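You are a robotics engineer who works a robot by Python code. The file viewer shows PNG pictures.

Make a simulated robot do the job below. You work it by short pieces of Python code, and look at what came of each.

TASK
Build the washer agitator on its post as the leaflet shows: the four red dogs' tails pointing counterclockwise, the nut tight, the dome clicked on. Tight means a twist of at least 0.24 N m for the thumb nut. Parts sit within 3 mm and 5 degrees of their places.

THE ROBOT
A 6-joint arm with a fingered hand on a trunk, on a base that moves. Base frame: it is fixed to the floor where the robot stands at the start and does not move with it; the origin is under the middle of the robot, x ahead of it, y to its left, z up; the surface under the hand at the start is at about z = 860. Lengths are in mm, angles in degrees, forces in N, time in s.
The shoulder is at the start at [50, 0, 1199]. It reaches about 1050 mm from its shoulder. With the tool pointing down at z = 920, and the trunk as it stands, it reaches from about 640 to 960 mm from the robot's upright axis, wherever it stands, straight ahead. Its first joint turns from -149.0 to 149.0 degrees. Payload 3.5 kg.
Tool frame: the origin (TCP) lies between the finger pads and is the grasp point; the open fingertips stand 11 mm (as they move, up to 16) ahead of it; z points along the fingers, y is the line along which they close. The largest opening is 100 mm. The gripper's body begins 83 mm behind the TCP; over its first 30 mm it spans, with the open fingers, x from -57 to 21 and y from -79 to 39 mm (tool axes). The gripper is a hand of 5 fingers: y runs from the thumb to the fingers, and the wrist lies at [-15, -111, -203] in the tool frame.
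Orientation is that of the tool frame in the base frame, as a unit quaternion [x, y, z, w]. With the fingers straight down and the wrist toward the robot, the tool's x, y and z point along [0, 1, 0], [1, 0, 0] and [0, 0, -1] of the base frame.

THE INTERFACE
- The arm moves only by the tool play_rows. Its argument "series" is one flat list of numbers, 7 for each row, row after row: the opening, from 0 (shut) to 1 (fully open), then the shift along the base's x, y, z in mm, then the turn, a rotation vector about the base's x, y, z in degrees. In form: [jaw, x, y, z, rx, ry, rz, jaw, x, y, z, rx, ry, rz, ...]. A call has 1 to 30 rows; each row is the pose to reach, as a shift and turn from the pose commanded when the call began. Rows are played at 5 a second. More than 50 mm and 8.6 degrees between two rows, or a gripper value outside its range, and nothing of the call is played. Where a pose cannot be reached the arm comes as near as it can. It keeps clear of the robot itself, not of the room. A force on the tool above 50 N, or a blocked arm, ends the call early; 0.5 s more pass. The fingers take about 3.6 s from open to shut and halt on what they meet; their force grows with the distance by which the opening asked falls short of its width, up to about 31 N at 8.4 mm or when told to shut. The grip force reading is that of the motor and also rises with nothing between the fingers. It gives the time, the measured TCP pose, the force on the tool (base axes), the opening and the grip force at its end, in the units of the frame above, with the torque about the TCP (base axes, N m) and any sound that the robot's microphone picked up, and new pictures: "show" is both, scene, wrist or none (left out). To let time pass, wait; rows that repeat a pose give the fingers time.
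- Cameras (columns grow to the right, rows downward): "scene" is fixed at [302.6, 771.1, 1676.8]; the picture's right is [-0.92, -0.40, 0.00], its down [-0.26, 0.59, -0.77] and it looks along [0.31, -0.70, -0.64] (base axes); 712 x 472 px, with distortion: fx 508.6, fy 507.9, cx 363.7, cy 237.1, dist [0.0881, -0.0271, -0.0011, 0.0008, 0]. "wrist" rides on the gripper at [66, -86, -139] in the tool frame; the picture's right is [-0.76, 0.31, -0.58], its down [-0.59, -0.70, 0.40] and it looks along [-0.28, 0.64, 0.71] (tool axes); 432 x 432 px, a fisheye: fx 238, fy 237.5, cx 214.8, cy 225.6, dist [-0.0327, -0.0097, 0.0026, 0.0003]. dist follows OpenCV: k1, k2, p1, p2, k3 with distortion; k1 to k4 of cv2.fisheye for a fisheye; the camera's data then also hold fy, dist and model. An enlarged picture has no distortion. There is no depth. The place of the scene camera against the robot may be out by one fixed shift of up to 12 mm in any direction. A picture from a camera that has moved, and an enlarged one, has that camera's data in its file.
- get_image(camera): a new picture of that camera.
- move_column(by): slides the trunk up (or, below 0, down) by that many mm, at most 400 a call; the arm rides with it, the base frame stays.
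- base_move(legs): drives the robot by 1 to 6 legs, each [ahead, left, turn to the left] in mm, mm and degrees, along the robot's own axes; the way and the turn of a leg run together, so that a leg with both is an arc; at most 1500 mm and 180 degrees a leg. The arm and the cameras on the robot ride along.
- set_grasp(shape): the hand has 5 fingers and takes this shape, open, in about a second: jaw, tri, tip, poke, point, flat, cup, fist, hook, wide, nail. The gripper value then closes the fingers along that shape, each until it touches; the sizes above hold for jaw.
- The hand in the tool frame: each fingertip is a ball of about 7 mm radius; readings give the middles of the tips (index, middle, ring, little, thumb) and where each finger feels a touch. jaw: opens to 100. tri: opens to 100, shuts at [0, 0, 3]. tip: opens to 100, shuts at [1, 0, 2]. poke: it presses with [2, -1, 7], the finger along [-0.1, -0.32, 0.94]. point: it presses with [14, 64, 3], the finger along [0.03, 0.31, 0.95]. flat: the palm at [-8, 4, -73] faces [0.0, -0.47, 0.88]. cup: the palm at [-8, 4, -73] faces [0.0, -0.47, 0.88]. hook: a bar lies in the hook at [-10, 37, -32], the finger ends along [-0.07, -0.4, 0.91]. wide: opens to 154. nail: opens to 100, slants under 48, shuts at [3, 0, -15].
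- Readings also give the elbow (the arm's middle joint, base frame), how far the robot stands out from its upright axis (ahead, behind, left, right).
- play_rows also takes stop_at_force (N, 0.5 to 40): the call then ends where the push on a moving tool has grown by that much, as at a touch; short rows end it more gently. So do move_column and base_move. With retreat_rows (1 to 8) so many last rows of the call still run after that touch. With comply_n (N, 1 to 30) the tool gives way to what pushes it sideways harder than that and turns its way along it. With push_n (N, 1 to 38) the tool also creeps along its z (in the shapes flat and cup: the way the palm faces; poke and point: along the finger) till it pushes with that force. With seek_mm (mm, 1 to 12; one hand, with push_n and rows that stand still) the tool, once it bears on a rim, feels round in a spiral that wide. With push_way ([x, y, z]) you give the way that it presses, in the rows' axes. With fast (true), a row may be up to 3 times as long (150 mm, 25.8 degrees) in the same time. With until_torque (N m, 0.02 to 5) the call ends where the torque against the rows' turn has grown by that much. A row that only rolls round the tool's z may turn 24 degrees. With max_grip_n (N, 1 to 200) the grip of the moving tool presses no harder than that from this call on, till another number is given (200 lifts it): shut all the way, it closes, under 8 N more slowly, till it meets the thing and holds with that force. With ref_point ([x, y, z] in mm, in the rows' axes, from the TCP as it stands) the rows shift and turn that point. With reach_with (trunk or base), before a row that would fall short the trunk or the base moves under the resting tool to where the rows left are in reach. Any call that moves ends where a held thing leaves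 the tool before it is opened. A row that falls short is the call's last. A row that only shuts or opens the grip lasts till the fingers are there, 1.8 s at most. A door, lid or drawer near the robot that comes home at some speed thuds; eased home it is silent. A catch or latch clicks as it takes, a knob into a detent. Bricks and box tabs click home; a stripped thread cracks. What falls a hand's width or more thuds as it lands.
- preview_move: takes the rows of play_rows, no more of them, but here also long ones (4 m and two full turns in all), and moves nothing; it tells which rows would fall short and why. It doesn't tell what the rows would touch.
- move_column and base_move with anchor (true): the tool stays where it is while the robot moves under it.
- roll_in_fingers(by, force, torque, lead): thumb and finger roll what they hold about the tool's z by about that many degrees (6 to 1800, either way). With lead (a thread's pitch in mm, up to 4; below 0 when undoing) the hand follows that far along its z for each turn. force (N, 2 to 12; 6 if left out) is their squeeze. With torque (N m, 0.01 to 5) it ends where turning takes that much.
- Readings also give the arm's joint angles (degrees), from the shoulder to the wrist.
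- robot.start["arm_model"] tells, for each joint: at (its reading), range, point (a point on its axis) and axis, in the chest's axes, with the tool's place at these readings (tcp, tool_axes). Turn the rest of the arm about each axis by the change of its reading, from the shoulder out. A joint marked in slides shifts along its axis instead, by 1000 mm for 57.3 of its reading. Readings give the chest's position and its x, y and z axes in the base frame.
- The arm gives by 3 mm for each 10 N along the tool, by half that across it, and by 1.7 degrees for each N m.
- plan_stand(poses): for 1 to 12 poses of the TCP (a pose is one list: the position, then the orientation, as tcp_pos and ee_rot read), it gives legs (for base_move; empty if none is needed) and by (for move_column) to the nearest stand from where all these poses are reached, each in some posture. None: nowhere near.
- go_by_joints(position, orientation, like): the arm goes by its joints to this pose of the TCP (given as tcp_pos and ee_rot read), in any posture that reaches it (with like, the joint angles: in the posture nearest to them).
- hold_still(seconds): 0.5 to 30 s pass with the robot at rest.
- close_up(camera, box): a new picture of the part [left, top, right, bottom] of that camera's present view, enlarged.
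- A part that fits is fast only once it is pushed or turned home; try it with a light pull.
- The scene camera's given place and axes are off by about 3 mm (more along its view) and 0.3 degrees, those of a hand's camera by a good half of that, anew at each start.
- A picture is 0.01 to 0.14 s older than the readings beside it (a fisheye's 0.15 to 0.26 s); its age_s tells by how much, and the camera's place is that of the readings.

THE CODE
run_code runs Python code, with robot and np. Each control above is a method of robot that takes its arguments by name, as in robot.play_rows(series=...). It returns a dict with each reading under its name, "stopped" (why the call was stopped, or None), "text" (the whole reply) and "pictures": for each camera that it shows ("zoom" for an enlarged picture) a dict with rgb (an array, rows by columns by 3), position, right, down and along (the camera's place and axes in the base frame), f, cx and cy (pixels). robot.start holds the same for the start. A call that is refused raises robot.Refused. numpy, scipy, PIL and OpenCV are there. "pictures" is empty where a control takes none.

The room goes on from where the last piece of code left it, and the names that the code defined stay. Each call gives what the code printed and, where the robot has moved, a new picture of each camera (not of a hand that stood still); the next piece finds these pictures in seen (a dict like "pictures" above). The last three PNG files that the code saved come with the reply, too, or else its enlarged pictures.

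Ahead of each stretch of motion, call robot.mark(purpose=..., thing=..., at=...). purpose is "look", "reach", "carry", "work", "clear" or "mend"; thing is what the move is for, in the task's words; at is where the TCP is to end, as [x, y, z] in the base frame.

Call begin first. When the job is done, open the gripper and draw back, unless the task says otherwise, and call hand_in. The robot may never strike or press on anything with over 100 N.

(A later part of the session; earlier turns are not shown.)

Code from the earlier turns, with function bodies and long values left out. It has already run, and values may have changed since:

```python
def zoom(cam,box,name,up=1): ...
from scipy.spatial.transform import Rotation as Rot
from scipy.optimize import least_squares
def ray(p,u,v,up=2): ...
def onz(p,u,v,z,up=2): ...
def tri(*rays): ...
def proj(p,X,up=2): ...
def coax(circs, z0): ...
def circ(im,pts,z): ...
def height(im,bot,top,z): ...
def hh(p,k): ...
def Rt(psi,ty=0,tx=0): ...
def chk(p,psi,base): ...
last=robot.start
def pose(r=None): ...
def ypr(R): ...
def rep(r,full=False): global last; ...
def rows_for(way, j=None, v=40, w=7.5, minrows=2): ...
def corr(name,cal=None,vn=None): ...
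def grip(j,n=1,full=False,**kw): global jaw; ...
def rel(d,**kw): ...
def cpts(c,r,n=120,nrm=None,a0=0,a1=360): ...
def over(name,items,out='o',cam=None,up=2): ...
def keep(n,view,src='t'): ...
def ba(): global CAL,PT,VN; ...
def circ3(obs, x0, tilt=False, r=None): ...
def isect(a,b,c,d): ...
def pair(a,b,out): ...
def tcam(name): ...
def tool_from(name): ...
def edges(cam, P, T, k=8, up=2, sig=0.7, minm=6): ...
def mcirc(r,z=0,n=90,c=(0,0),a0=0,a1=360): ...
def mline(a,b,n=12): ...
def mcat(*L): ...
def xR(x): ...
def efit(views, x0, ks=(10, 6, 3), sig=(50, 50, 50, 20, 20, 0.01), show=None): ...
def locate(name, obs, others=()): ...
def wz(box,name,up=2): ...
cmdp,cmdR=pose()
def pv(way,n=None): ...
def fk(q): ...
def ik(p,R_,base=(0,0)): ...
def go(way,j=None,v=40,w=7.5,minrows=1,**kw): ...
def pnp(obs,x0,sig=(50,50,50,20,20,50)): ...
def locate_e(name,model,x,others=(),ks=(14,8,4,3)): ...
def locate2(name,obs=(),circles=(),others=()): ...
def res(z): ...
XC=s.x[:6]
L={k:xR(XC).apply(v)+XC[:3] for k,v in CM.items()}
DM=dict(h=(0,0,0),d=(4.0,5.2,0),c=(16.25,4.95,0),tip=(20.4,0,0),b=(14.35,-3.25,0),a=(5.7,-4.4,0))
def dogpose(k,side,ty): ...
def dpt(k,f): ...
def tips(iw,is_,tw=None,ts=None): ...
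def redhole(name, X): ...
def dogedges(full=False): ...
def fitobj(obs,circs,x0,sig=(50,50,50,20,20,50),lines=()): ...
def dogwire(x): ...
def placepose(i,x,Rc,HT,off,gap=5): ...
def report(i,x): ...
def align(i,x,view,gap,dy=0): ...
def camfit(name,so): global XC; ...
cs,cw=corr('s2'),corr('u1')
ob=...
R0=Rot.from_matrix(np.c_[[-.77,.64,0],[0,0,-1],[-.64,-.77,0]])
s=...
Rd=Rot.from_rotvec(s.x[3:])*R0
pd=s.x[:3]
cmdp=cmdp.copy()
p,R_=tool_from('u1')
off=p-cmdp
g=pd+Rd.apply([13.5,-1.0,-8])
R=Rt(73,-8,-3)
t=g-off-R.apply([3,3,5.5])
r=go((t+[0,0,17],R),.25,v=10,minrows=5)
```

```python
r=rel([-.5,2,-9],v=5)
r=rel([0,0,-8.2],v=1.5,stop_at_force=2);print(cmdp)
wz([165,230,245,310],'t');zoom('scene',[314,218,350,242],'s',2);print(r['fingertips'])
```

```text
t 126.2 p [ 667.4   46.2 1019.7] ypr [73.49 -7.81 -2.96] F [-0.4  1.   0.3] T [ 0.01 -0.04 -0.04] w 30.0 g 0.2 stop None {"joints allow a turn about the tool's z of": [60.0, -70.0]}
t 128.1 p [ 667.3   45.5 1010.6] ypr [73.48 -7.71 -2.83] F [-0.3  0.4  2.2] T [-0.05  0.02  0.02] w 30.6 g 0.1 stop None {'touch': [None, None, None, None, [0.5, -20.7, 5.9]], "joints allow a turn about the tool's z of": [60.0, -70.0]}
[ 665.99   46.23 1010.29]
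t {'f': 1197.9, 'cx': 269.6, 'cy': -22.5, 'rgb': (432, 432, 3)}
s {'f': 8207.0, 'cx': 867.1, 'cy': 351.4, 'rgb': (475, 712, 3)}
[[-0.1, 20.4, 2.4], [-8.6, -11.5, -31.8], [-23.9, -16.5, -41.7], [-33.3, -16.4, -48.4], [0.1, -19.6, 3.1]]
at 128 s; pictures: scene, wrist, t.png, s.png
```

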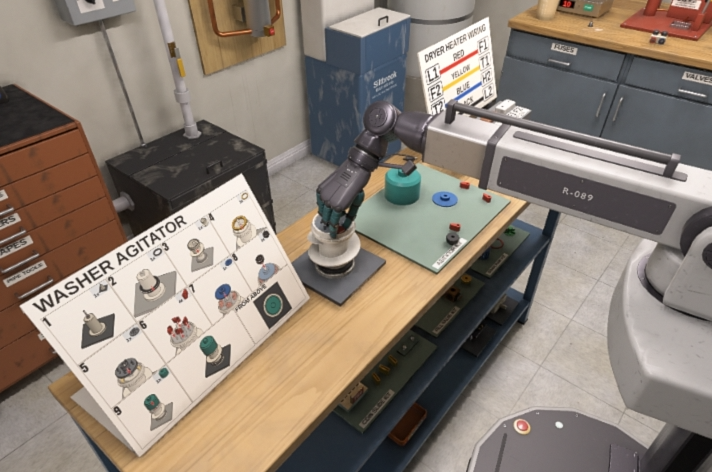

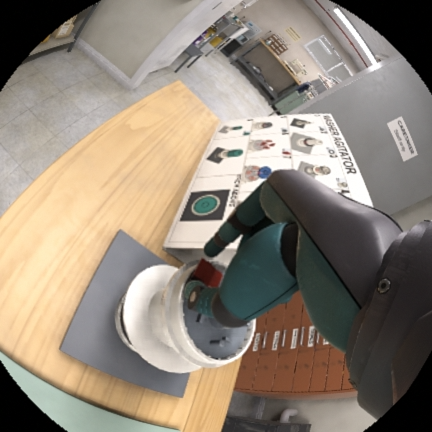

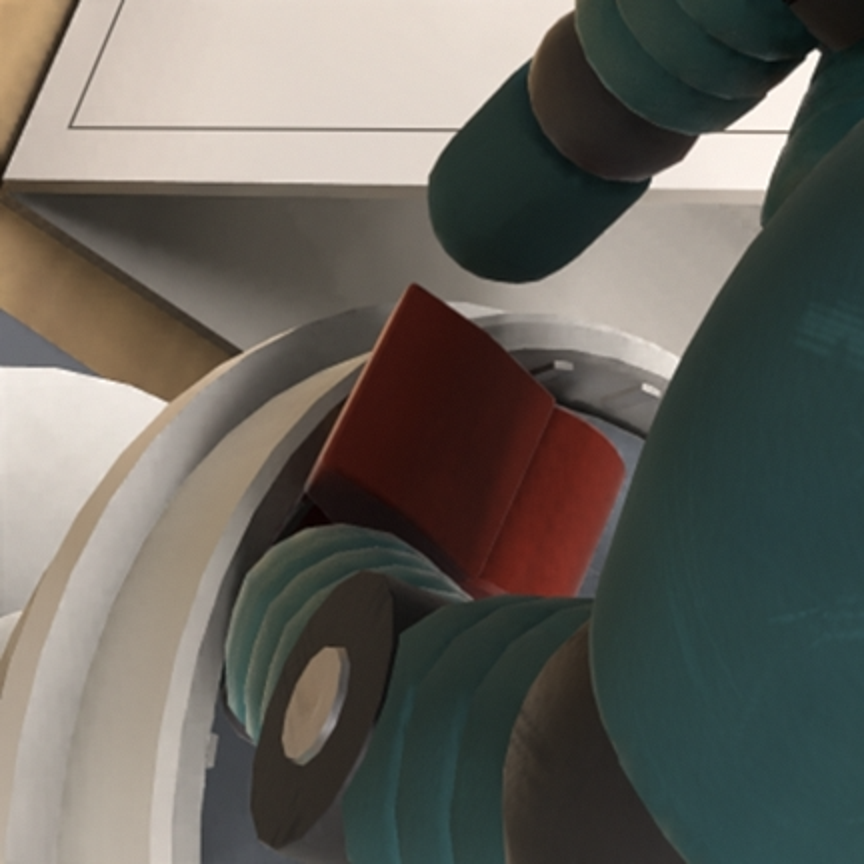

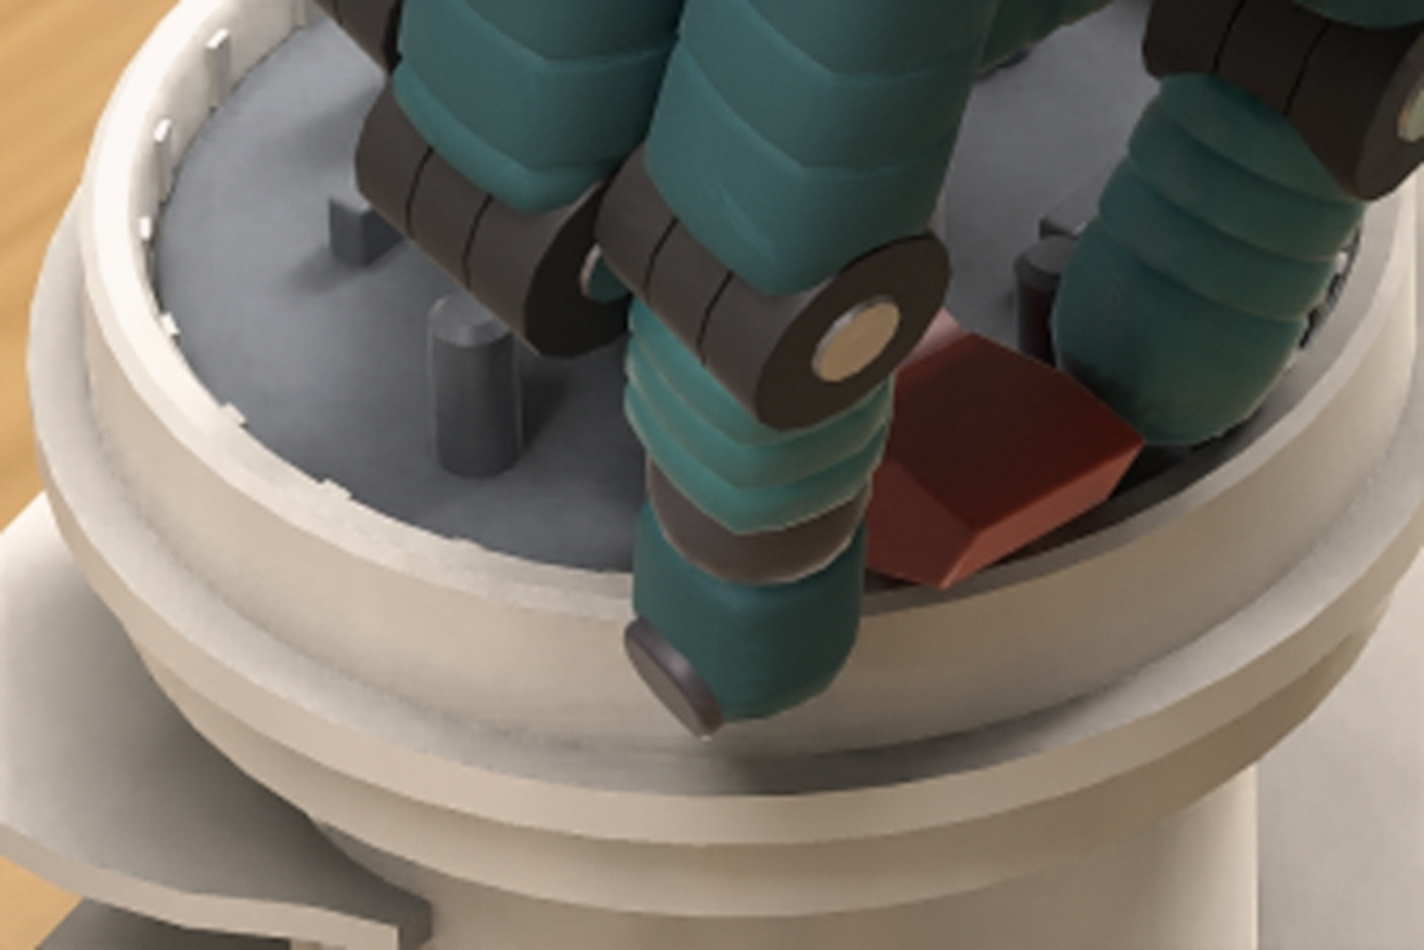

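```python
d=[1.0,.3,.4]
r=robot.play_rows(series=[.25,.2,.6,.4,0,0,0]+[0,*d,0,0,0]*2,max_grip_n=5);rep(r);jaw=0;cmdp=cmdp+d
wz([165,230,245,310],'t');zoom('scene',[314,218,350,242],'s',2);print(r['fingertips'])
```

```text
t 130.3 p [ 669.4   46.5 1010.9] ypr [73.49 -7.81 -2.96] F [-0.4 -1.2 -1. ] T [ 0.    0.   -0.01] w 18.4 g 4.6 stop None {'touch': [[0.9, 13.2, 3.4], None, None, None, [-0.5, -4.5, 1.3]], "joints allow a turn about the tool's z of": [60.0, -70.0]}
t {'f': 1197.9, 'cx': 269.6, 'cy': -22.5, 'rgb': (432, 432, 3)}
s {'f': 8207.0, 'cx': 867.1, 'cy': 351.4, 'rgb': (475, 712, 3)}
[[0.2, 17.9, 4.4], [-8.1, -14.8, -38.8], [-22.8, -18.5, -47.9], [-30.9, -17.9, -56.9], [0.1, -10.5, 1.9]]
at 130 s; pictures: scene, wrist, t.png, s.png
```

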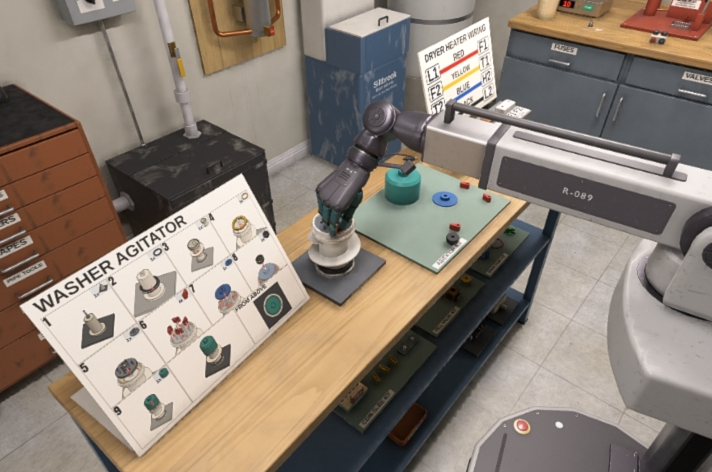

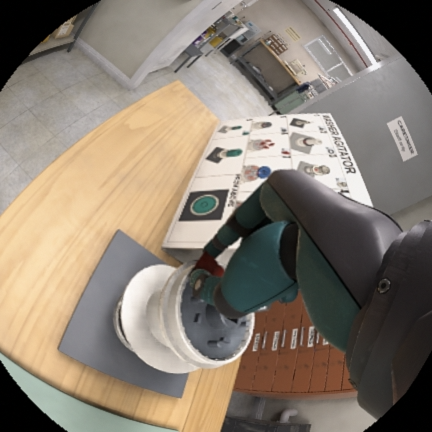

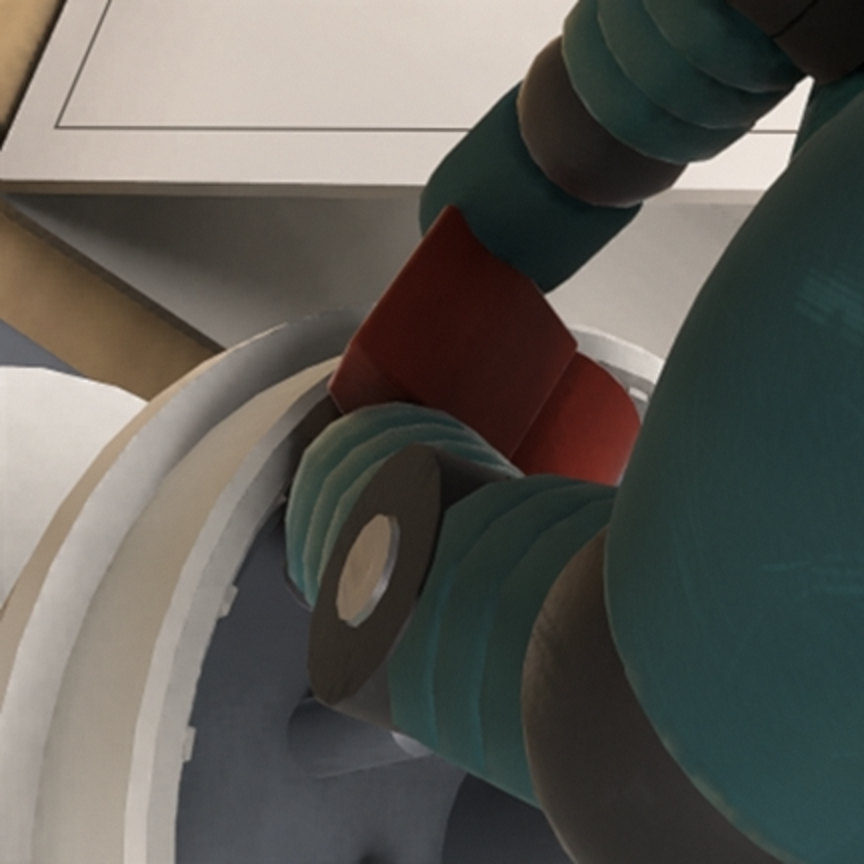

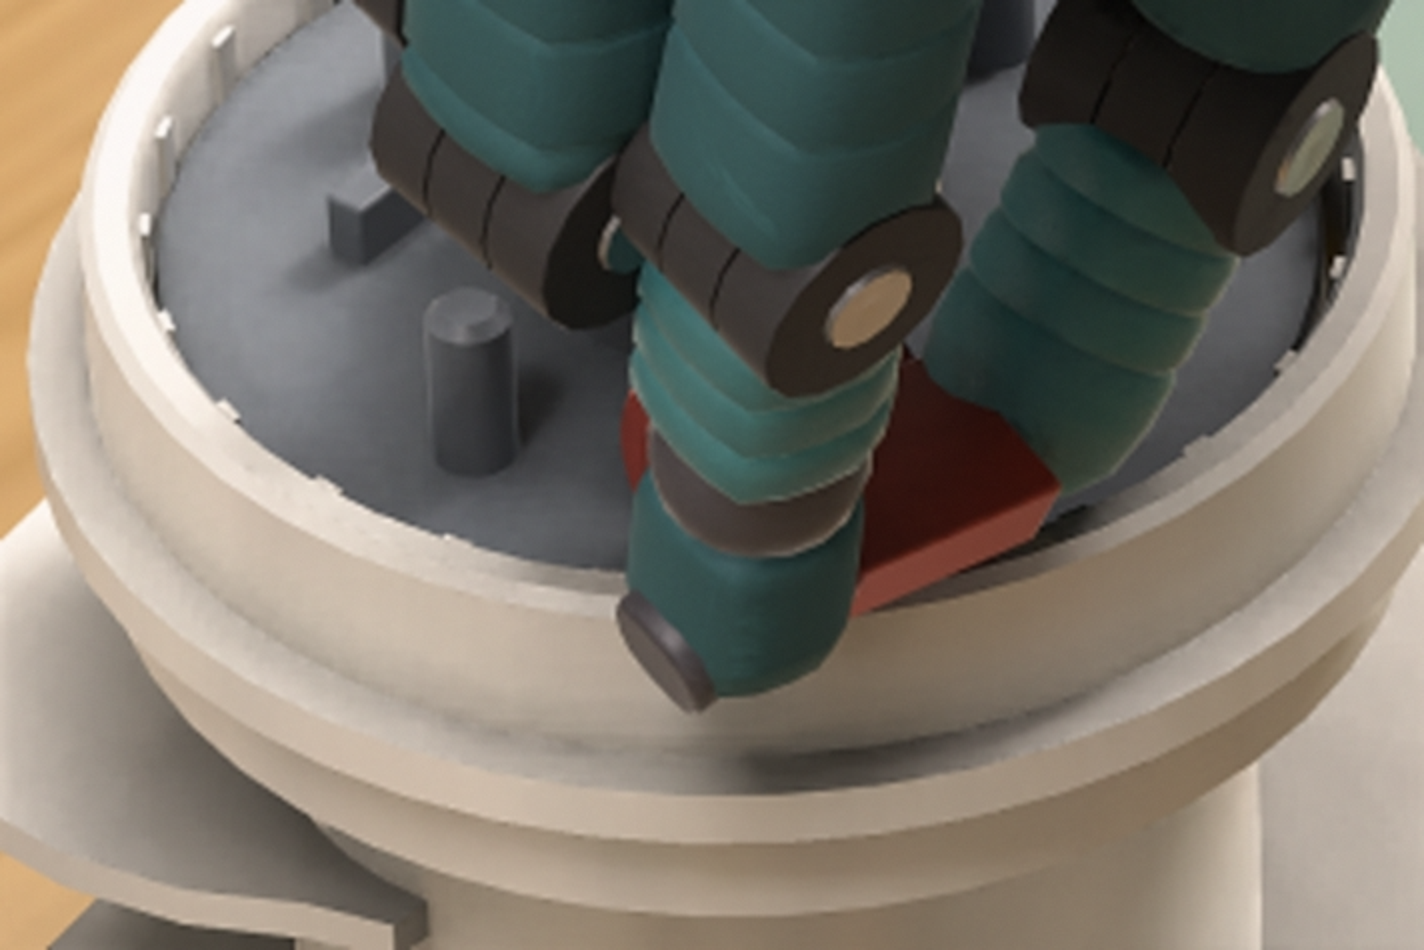

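```python
r=go([(cmdp+[0,-1,5],cmdR),(cmdp+[-2,-1,22],cmdR)],v=6)
wz([165,230,245,310],'t');zoom('scene',[314,212,350,236],'s',2);print(r['fingertips'])
ZM=868.2
E=np.array([onz(corr('w7a'),0,50,ZM),onz(corr('w7a'),552,290,ZM),onz(corr('w4a'),0,302,ZM),onz(corr('w4a'),212,159,ZM),onz(corr('post0'),1424,640,ZM),onz(corr('post0'),780,308,ZM)])
print(E);nE=np.array([np.cos(np.radians(76.9)),np.sin(np.radians(76.9)),0]);print(E@nE)
```

```text
t 131.8 p [ 666.4   45.2 1033.2] ypr [73.49 -7.81 -2.96] F [ 0.2  0.3 -0.2] T [-0.04  0.01  0.  ] w 18.4 g 5.1 stop None {'touch': [[0.6, 12.7, 3.1], None, None, None, [-0.9, -4.1, 2.2]], "joints allow a turn about the tool's z of": [60.0, -70.0]}
t {'f': 1197.9, 'cx': 269.6, 'cy': -22.5, 'rgb': (432, 432, 3)}
s {'f': 8207.0, 'cx': 867.1, 'cy': 448.9, 'rgb': (475, 712, 3)}
[[0.2, 17.9, 4.4], [-8.1, -15.0, -46.2], [-23.5, -18.8, -52.9], [-31.9, -16.7, -61.8], [0.1, -10.5, 1.9]]
[[ 491.12  -60.61  868.2 ]
 [ 639.8  -101.36  868.2 ]
 [ 688.94 -114.49  868.2 ]
 [ 767.06 -136.65  868.2 ]
 [ 547.79  -75.93  868.2 ]
 [ 737.97 -126.24  868.2 ]]
[52.28 46.29 44.64 40.76 50.2  44.3 ]
at 132 s; pictures: scene, wrist, t.png, s.png
```

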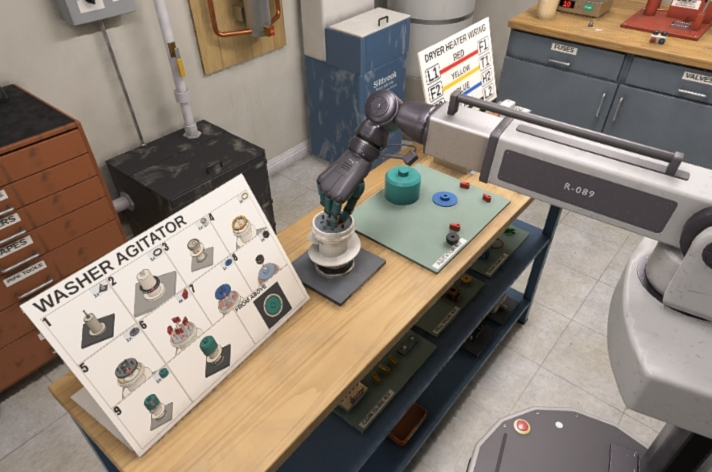

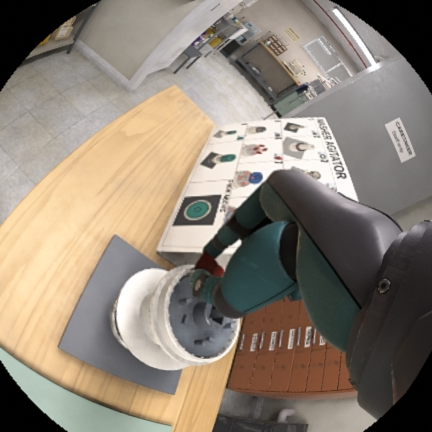

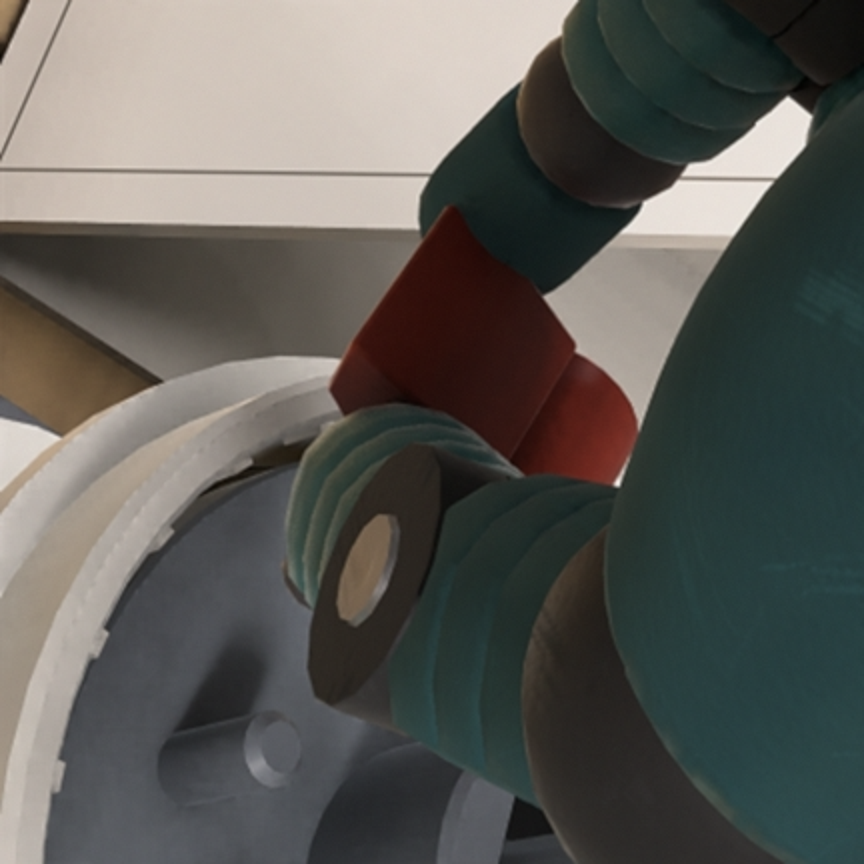

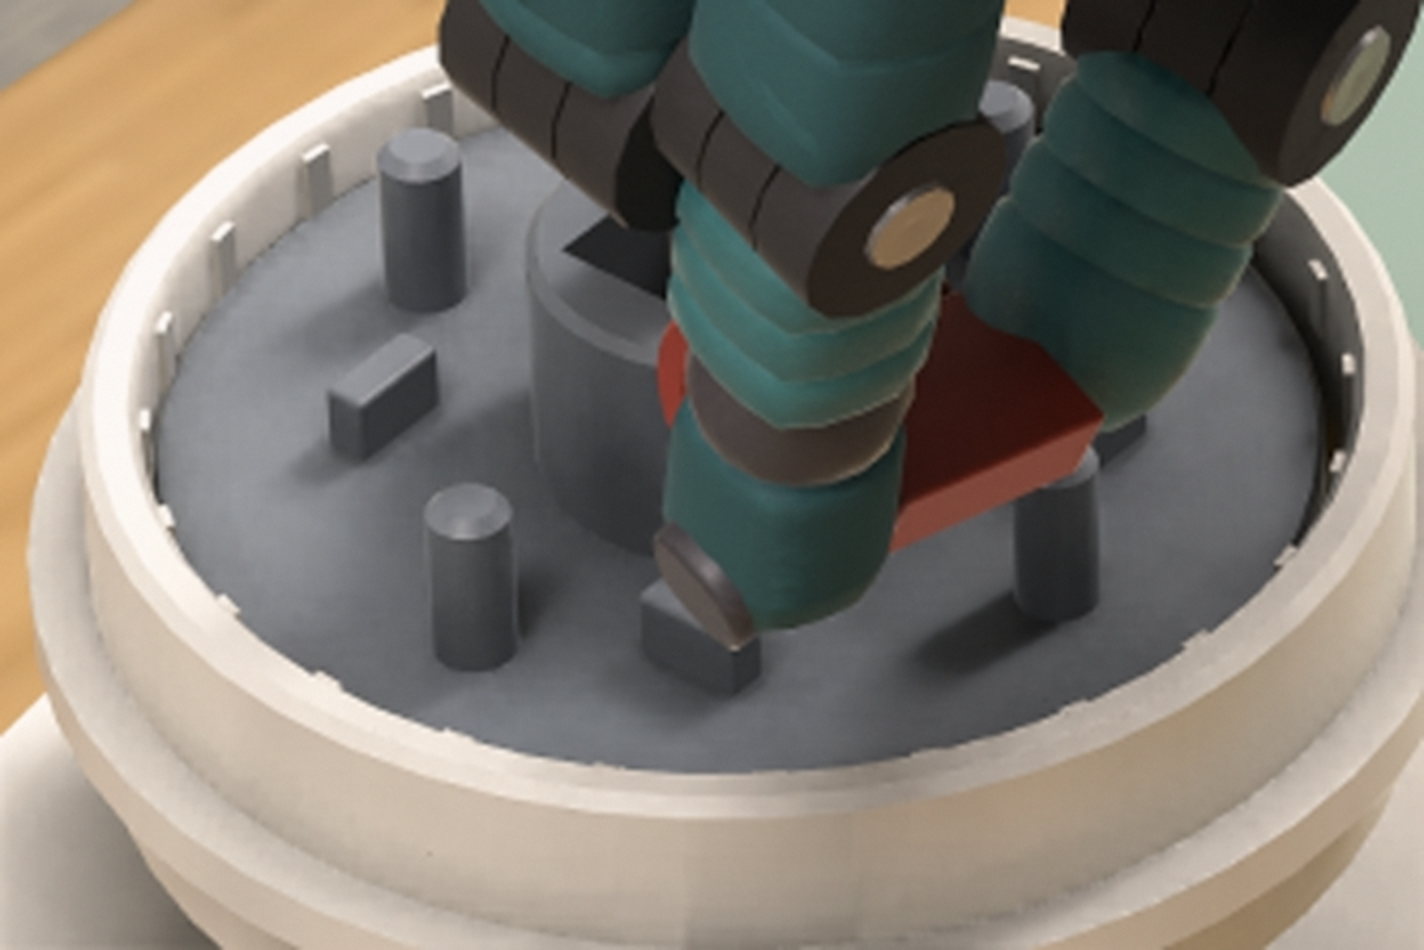

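```python
def fitfree(ob,p0,R0,circs=()):
    def res(z):
        R_=Rot.from_rotvec(z[3:])*R0;o=[proj(corr(c),R_.apply(DM[k])+z[:3])[0]-q for c,k,q in ob]
        for n,c,rr,pts in circs:
            Q=proj(corr(n),R_.apply(cpts(c,rr,180))+z[:3]);Tn=np.roll(Q,-1,0)-np.roll(Q,1,0);Tn/=np.linalg.norm(Tn,axis=1)[:,None]
            for q in pts:
                i=np.linalg.norm(Q-q,axis=1).argmin();d=q-Q[i];o.append([d[0]*Tn[i,1]-d[1]*Tn[i,0]])
        return np.concatenate(o)
    s=least_squares(res,[*p0,0,0,0]);R_=Rot.from_rotvec(s.x[3:])*R0;print(s.x[:3],'\n',R_.as_matrix().T,s.fun);return s.x[:3],R_
locate2('t',[('t',L['pin2'],(281,747))])
pd,Rd=fitfree([('t','tip',(329,388)),('t','tipb',(451,203)),('t','ab',(577,348)),('t','a',(512,457)),('s','tip',(1105,416)),('s','c',(1076,472))],pd+[0,4,22],Rd,[('s',(0,0,-15.6),6.75,[(658,372)])])
p,R_=tool_from('t');off=p-cmdp;print(off);HT=R_.inv().apply(pd-p);HR=cmdR.inv()*Rd
nE=np.array([np.cos(np.radians(74.7)),np.sin(np.radians(74.7)),0])
def lying(az,pitch=0): return Rot.from_euler('z',az,degrees=True)*Rot.from_euler('y',pitch,degrees=True)*Rot.from_matrix(np.c_[[1,0,0],[0,0,-1],[0,1,0]])
Rl=lying(131,2);cc=np.array([690,-114.3,0])+2*nE
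pl=cc-Rl.apply([16.35,5.05,-8]);pl[2]=ZM+6.75
R=Rl*HR.inv();t=pl-np.array([3,-1.5,2.5])-R.apply(HT);print(t,ypr(R),ik(t,R))
Rp=Rot.from_euler('z',-49,degrees=True)*Rot.from_euler('y',-6,degrees=True)*Rt(0,38);print(Rp.as_matrix().T)
print(ik([690,-120,876],Rp),pv([(t+[0,0,30],R),([700,-140,900],Rt(-10,15)),([690,-120,876],Rp)]))
Rs=Rot.from_euler('z',-36,degrees=True)*Rt(0,-45)
print(ik([580,-225,880],Rs),pv([(t+[0,0,30],R),([700,-140,900],Rt(-10,15)),([690,-120,876],Rp),([660,-180,910],Rt(-42,0)),([580,-225,880],Rs)]))
```

```text
view [ 0.34 -1.2  -0.12 -0.07 -0.01 -0.06] [0.01 0.09]
[ 676.68   38.52 1028.02] 
 [[-0.91  0.4   0.08]
 [-0.06  0.05 -1.  ]
 [-0.4  -0.92 -0.03]] [ 17.46 -24.49 -16.34   8.58  11.56 -14.17  -0.17  33.48  10.8   11.83   1.56  -3.71  -5.74]
[ 3.18 -1.26  1.15]
[ 686.57 -118.93  877.  ] [ 48.09 -14.23  -0.73] [ 18.75  77.72   5.49  36.47 -54.9  -86.92]
[[ 0.55  0.57  0.61]
 [ 0.65 -0.75  0.1 ]
 [ 0.52  0.34 -0.78]]
[ 14.27  68.48   1.26   6.82 -12.78  40.2 ] every row is in reach
[  5.85  72.46   3.71 -59.4  -66.63  37.  ] every row is in reach
at 132 s; pictures: scene, wrist
```

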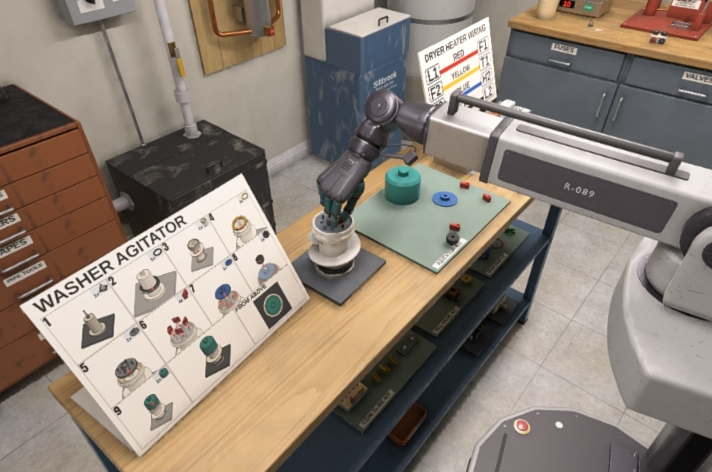

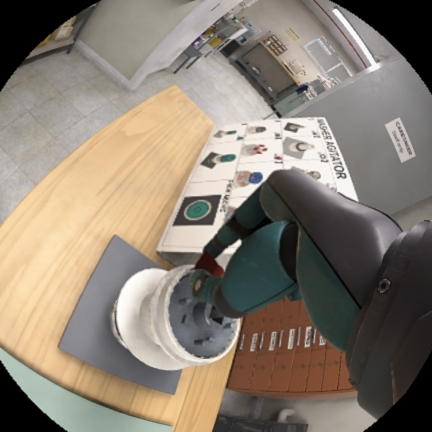

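```python
pd,Rd=fitfree([('t','c',(329,388)),('t','tip',(353,340)),('t','tipb',(451,203)),('t','ab',(577,348)),('s','tip',(1105,416)),('s','c',(1076,472))],pd,Rd,[('s',(0,0,-15.6),6.75,[(658,372)]),('t',(0,0,-15.6),6.75,[(610,375),(634,410)])])
HT=R_.inv().apply(pd-p);HR=cmdR.inv()*Rd
R=Rl*HR.inv();t=pl-np.array([3,-1.5,2.5])-R.apply(HT);print(t,ypr(R))
robot.mark(purpose='mend',thing='red dog',at=t.tolist())
r=go([([630,35,1055],Rt(68,-8)),([625,-70,1040],Rt(55,-10)),(t+[-15,-15,90],R),(t+[0,0,25],R),(t+[0,0,6],R)],v=26)
wz([150,220,260,330],'t');zoom('scene',[335,195,395,235],'s',2)
```

```text
[ 675.61   38.82 1025.57] 
 [[-0.86  0.44  0.26]
 [-0.24  0.11 -0.96]
 [-0.46 -0.89  0.01]] [ 2.71  1.65  8.5   3.33  1.01  0.7   1.03 -2.26  0.31  5.73  6.85  3.21  1.61  0.19  0.93]
[ 685.77 -119.    877.6 ] [ 52.11 -25.08  -0.31]
t 135.4 p [ 686.4 -119.7  883.3] ypr [ 52.39 -24.95  -0.18] F [ 0.1  0.9 -1.5] T [-0.02  0.01 -0.01] w 17.9 g 4.9 stop None {'touch': [[0.5, 12.3, 3.2], None, None, None, [-1.4, -5.0, 3.6]], "joints allow a turn about the tool's z of": [40.0, -110.0]}
t {'f': 841.2, 'cx': 255.9, 'cy': 20.2, 'rgb': (432, 432, 3)}
s {'f': 6025.0, 'cx': 340.8, 'cy': 499.0, 'rgb': (475, 712, 3)}
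at 135 s; pictures: scene, wrist, t.png, s.png
```

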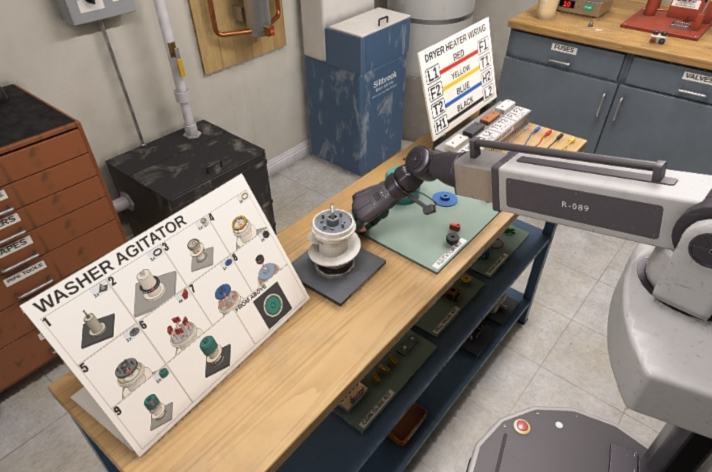

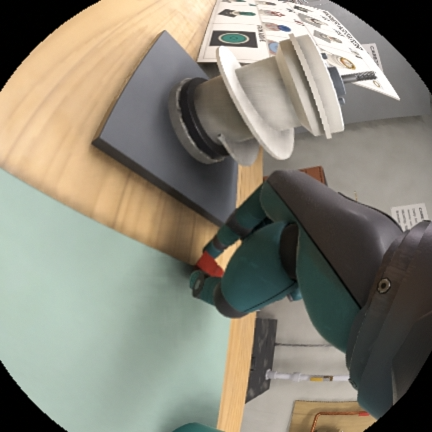

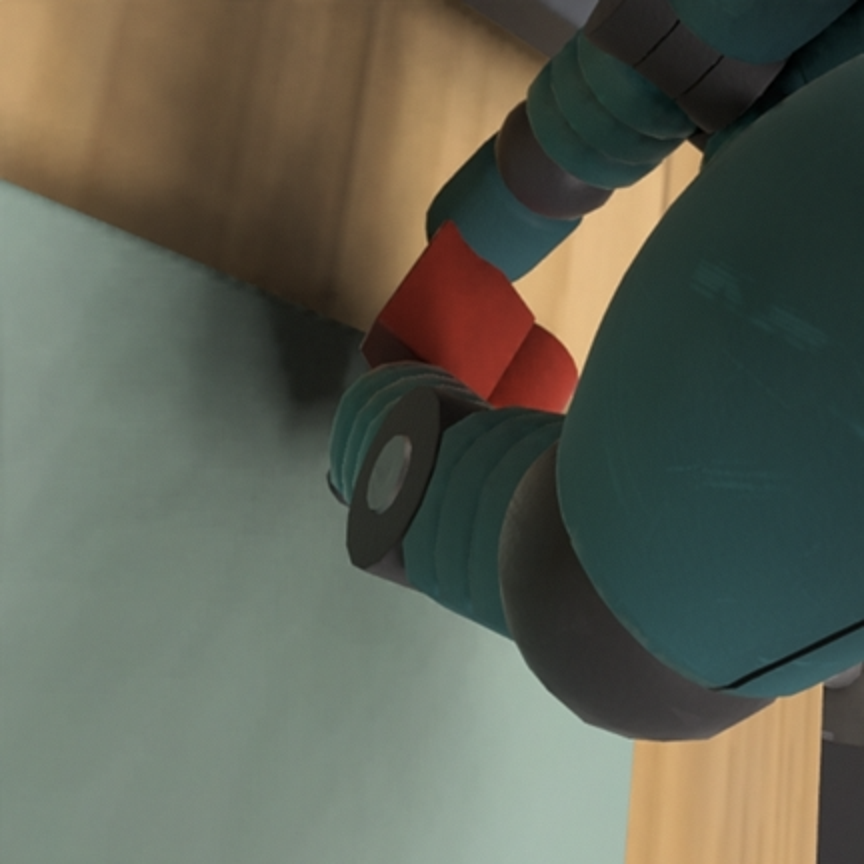

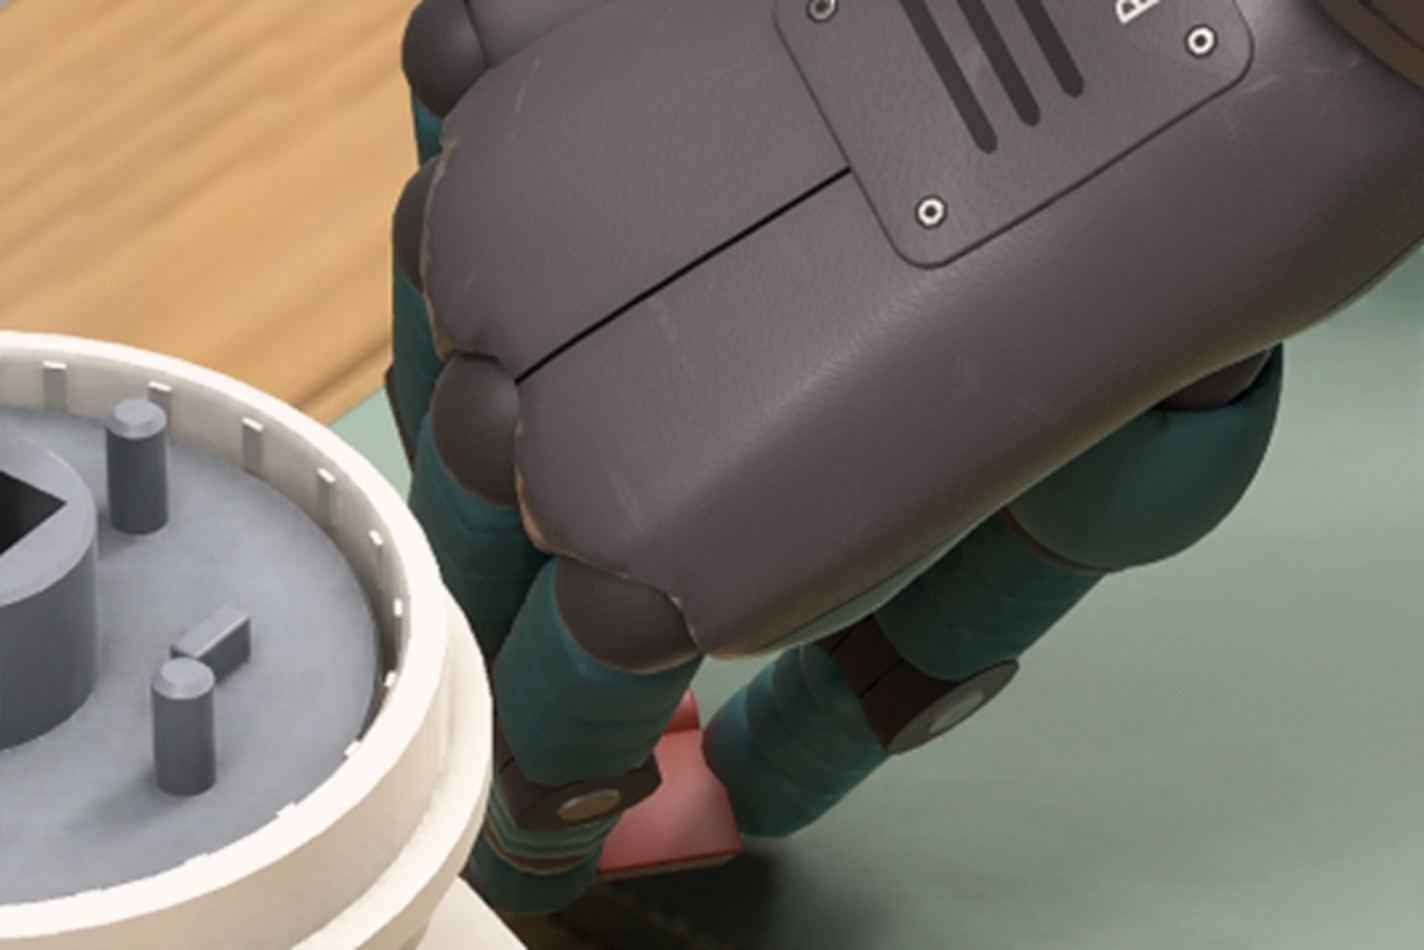

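```python
print([(onz(corr('t'),*q,ZM)-[690,-114.3,0])@nE for q in [(0,179),(360,328)]])
pd,Rd=fitfree([('t','c',(360,346)),('t','tip',(378,317)),('t','tipb',(449,217)),('t','ab',(535,320)),('s','tip',(741,849)),('s','a',(702,730))],pl+[0,0,6],Rl,[('t',(0,0,-15.6),6.75,[(558,339),(575,363)])])
for k in('h','hb','c','cb','tip','tipb'): q=pd+Rd.apply(DM[k]);print(k,q,((q-[690,-114.3,0])@nE).round(1))
```

```text
[np.float64(-1.9296607844334714), np.float64(-1.6302645365042503)]
[ 692.88 -130.28  879.52] 
 [[-0.66  0.75 -0.02]
 [ 0.01 -0.02 -1.  ]
 [-0.75 -0.66  0.  ]] [ 4.24  3.41  7.63  0.44 -0.1   2.43  1.15 -0.89  4.52  7.32  0.2   5.87 -0.14  0.11]
h [ 692.88 -130.28  879.52] -14.7
hb [ 704.9  -119.71  879.49] -1.3
c [ 682.24 -118.04  874.06] -5.7
cb [ 694.1  -107.61  874.03] 7.5
tip [ 679.46 -114.86  879.01] -3.3
tipb [ 691.32 -104.43  878.98] 9.9
at 135 s; pictures: none, as the robot has not moved
```

```python
r=rel([-.2,-.8,-6.5],v=1.2,stop_at_force=2);print(cmdp)
r=grip(.42,1)
wz([150,220,260,330],'t');zoom('scene',[345,210,381,234],'s',2)
```

```text
t 136.9 p [ 686.8 -120.5  881.7] ypr [ 52.39 -24.95  -0.18] F [ 0.6 -0.3  0.5] T [-0.02  0.   -0.01] w 17.9 g 4.6 stop stopped in row 5: the force on the tool changed by as much as was asked; the commanded pose now lies on the row's line, as far along as the tool got {'touch': [[0.6, 12.0, 2.8], None, None, None, [0.7, -6.2, 4.2]], "joints allow a turn about the tool's z of": [40.0, -110.0], 'stopped in row 5': "the force on the tool changed by as much as was asked; the commanded pose now lies on the row's line, as far along as the tool got"}
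[ 685.7  -119.25  881.58]
t 138.7 p [ 686.8 -120.5  881.6] ypr [ 52.39 -24.95  -0.18] F [-0.5  0.3  0.2] T [-0.03 -0.02  0.04] w 45.6 g 0.2 stop None {'mean force': [0.05, -0.09, 0.39], 'touch': [None, None, None, None, [3.7, -33.3, 11.9]], "joints allow a turn about the tool's z of": [40.0, -110.0]}
tips [[-0.1, 28.3, 3.7], [-8.9, -12.3, -33.2], [-23.3, -17.6, -42.4], [-33.6, -16.1, -50.8], [0.4, -30.2, 2.0]]
t {'f': 841.2, 'cx': 255.9, 'cy': 20.2, 'rgb': (432, 432, 3)}
s {'f': 8207.0, 'cx': 366.8, 'cy': 481.0, 'rgb': (475, 712, 3)}
at 139 s; pictures: scene, wrist, t.png, s.png
```

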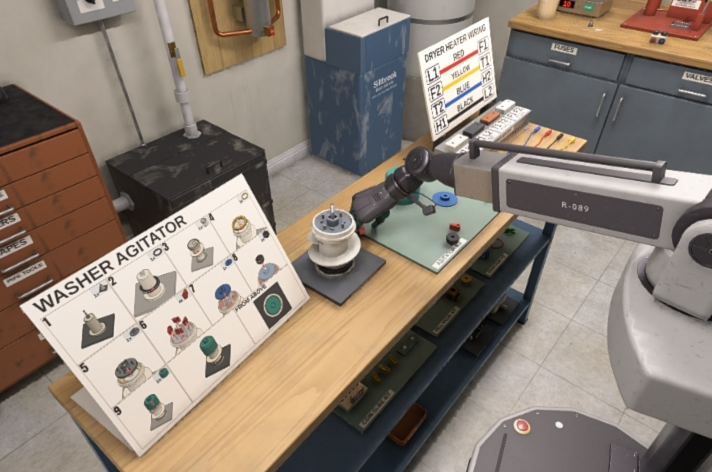

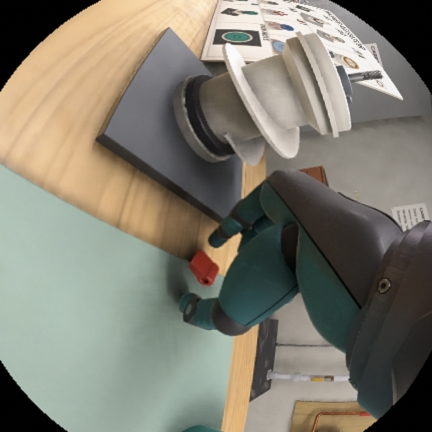

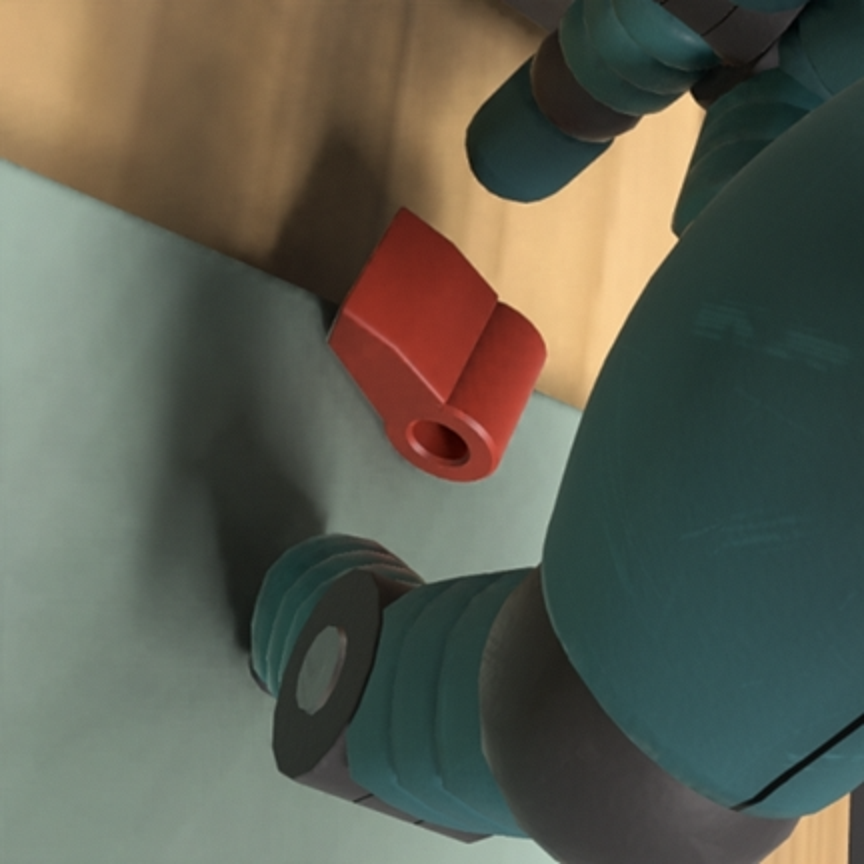

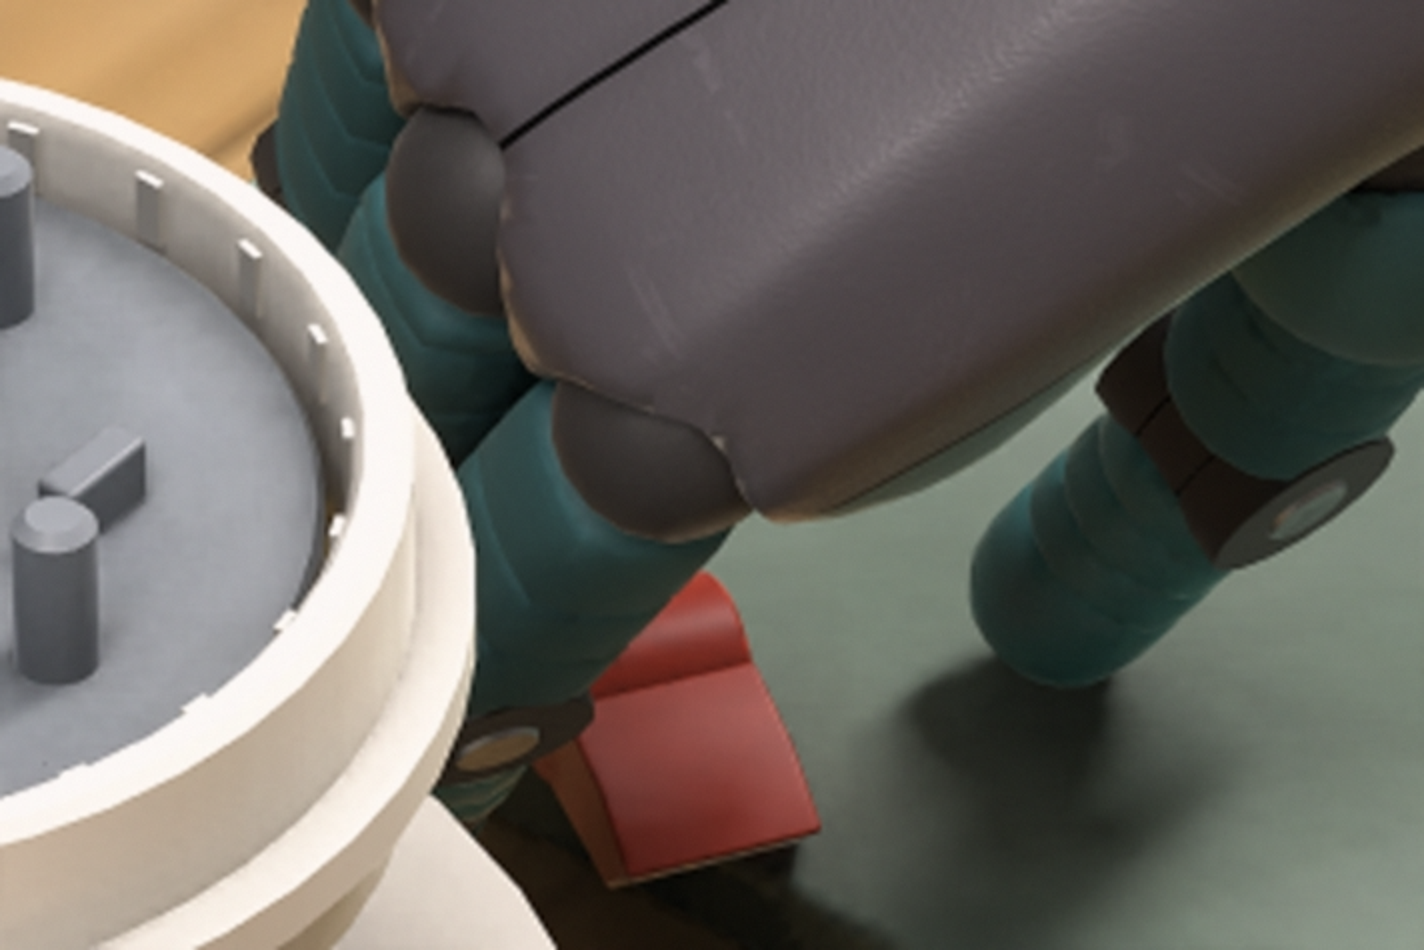

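```python
print([(onz(corr('t'),*q,ZM)-[690,-114.3,0])@nE for q in [(0,157),(325,297),(578,408)]])
pd,Rd=fitfree([('t','c',(327,341)),('t','tip',(340,312)),('t','tipb',(402,205)),('t','ab',(498,297)),('t','a',(445,402)),('t','h',(438,441)),('s','tip',(821,830)),('s','a',(751,662)),('s','tipb',(630,877)),('s','cb',(611,887))],pd-[0,0,4],Rd)
for k in('h','hb','c','cb','tip','tipb'): q=pd+Rd.apply(DM[k]);print(k,q,((q-[690,-114.3,0])@nE).round(1))
off=tool_from('t')[0]-cmdp;print(off)
Tc=pd+Rd.apply([20.45+6,0,-6.5]);Ic=pd+Rd.apply([-6.75-6,0,-6.5]);print(Tc,(Tc-[690,-114.3,0])@nE,Ic)
az=np.degrees(np.arctan2(*(Ic-Tc)[1::-1]));print(az)
Rp=Rot.from_euler('z',az,degrees=True)*Rot.from_euler('y',-6,degrees=True)*Rt(0,38)
g=(Tc+Ic)/2;t=g-np.array([0,0,2.])-Rp.apply([2.6,3.2,5.5]);print(t)
robot.mark(purpose='mend',thing='red dog',at=t.tolist())
r=go([(cmdp+[0,-3,26],cmdR),([695,-135,915],Rt(0,5)),(t+[0,-3,28],Rp),(t+[0,0,19],Rp)],.42,v=20,w=8)
wz([150,220,260,330],'t');zoom('scene',[343,205,385,233],'s',2);print(r['fingertips'])
```

```text
[np.float64(0.6693857239921251), np.float64(0.7632399436799961), np.float64(0.6218413829897229)]
[ 692.98 -127.56  875.51] 
 [[-0.72  0.7  -0.06]
 [ 0.05 -0.03 -1.  ]
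 [-0.7  -0.72 -0.01]] [ 1.31  1.35  5.1  -0.11  5.7   0.15  5.15  0.33  3.36  4.59  2.47  4.07  3.46  2.31  1.89  5.42  1.41  2.6  -1.62  7.04]
h [ 692.98 -127.56  875.51] -12.0
hb [ 704.11 -116.06  875.71] 2.0
c [ 681.59 -116.28  869.52] -4.1
cb [ 692.58 -104.93  869.71] 9.7
tip [ 678.39 -113.27  874.32] -2.1
tipb [ 689.39 -101.92  874.51] 11.8
[ 1.79 -0.45  2.48]
[ 678.55 -104.5   874.04] 6.426441695781532 [ 706.64 -131.75  876.34]
-44.123942797764315
[ 686.32 -119.61  875.57]
t 142.9 p [ 686.7 -120.1  894.4] ypr [-43.95  38.32  -4.73] F [ 0.6 -0.4 -0.5] T [ 0.   -0.03  0.01] w 44.2 g 0.0 stop None {"joints allow a turn about the tool's z of": [0.0, 0.0]}
t {'f': 841.2, 'cx': 255.9, 'cy': 20.2, 'rgb': (432, 432, 3)}
s {'f': 8207.0, 'cx': 350.8, 'cy': 529.7, 'rgb': (475, 712, 3)}
[[-0.2, 28.5, 3.5], [-8.7, -12.3, -32.3], [-23.3, -16.0, -41.3], [-33.3, -16.7, -48.7], [0.1, -29.1, 1.5]]
at 143 s; pictures: scene, wrist, t.png, s.png
```

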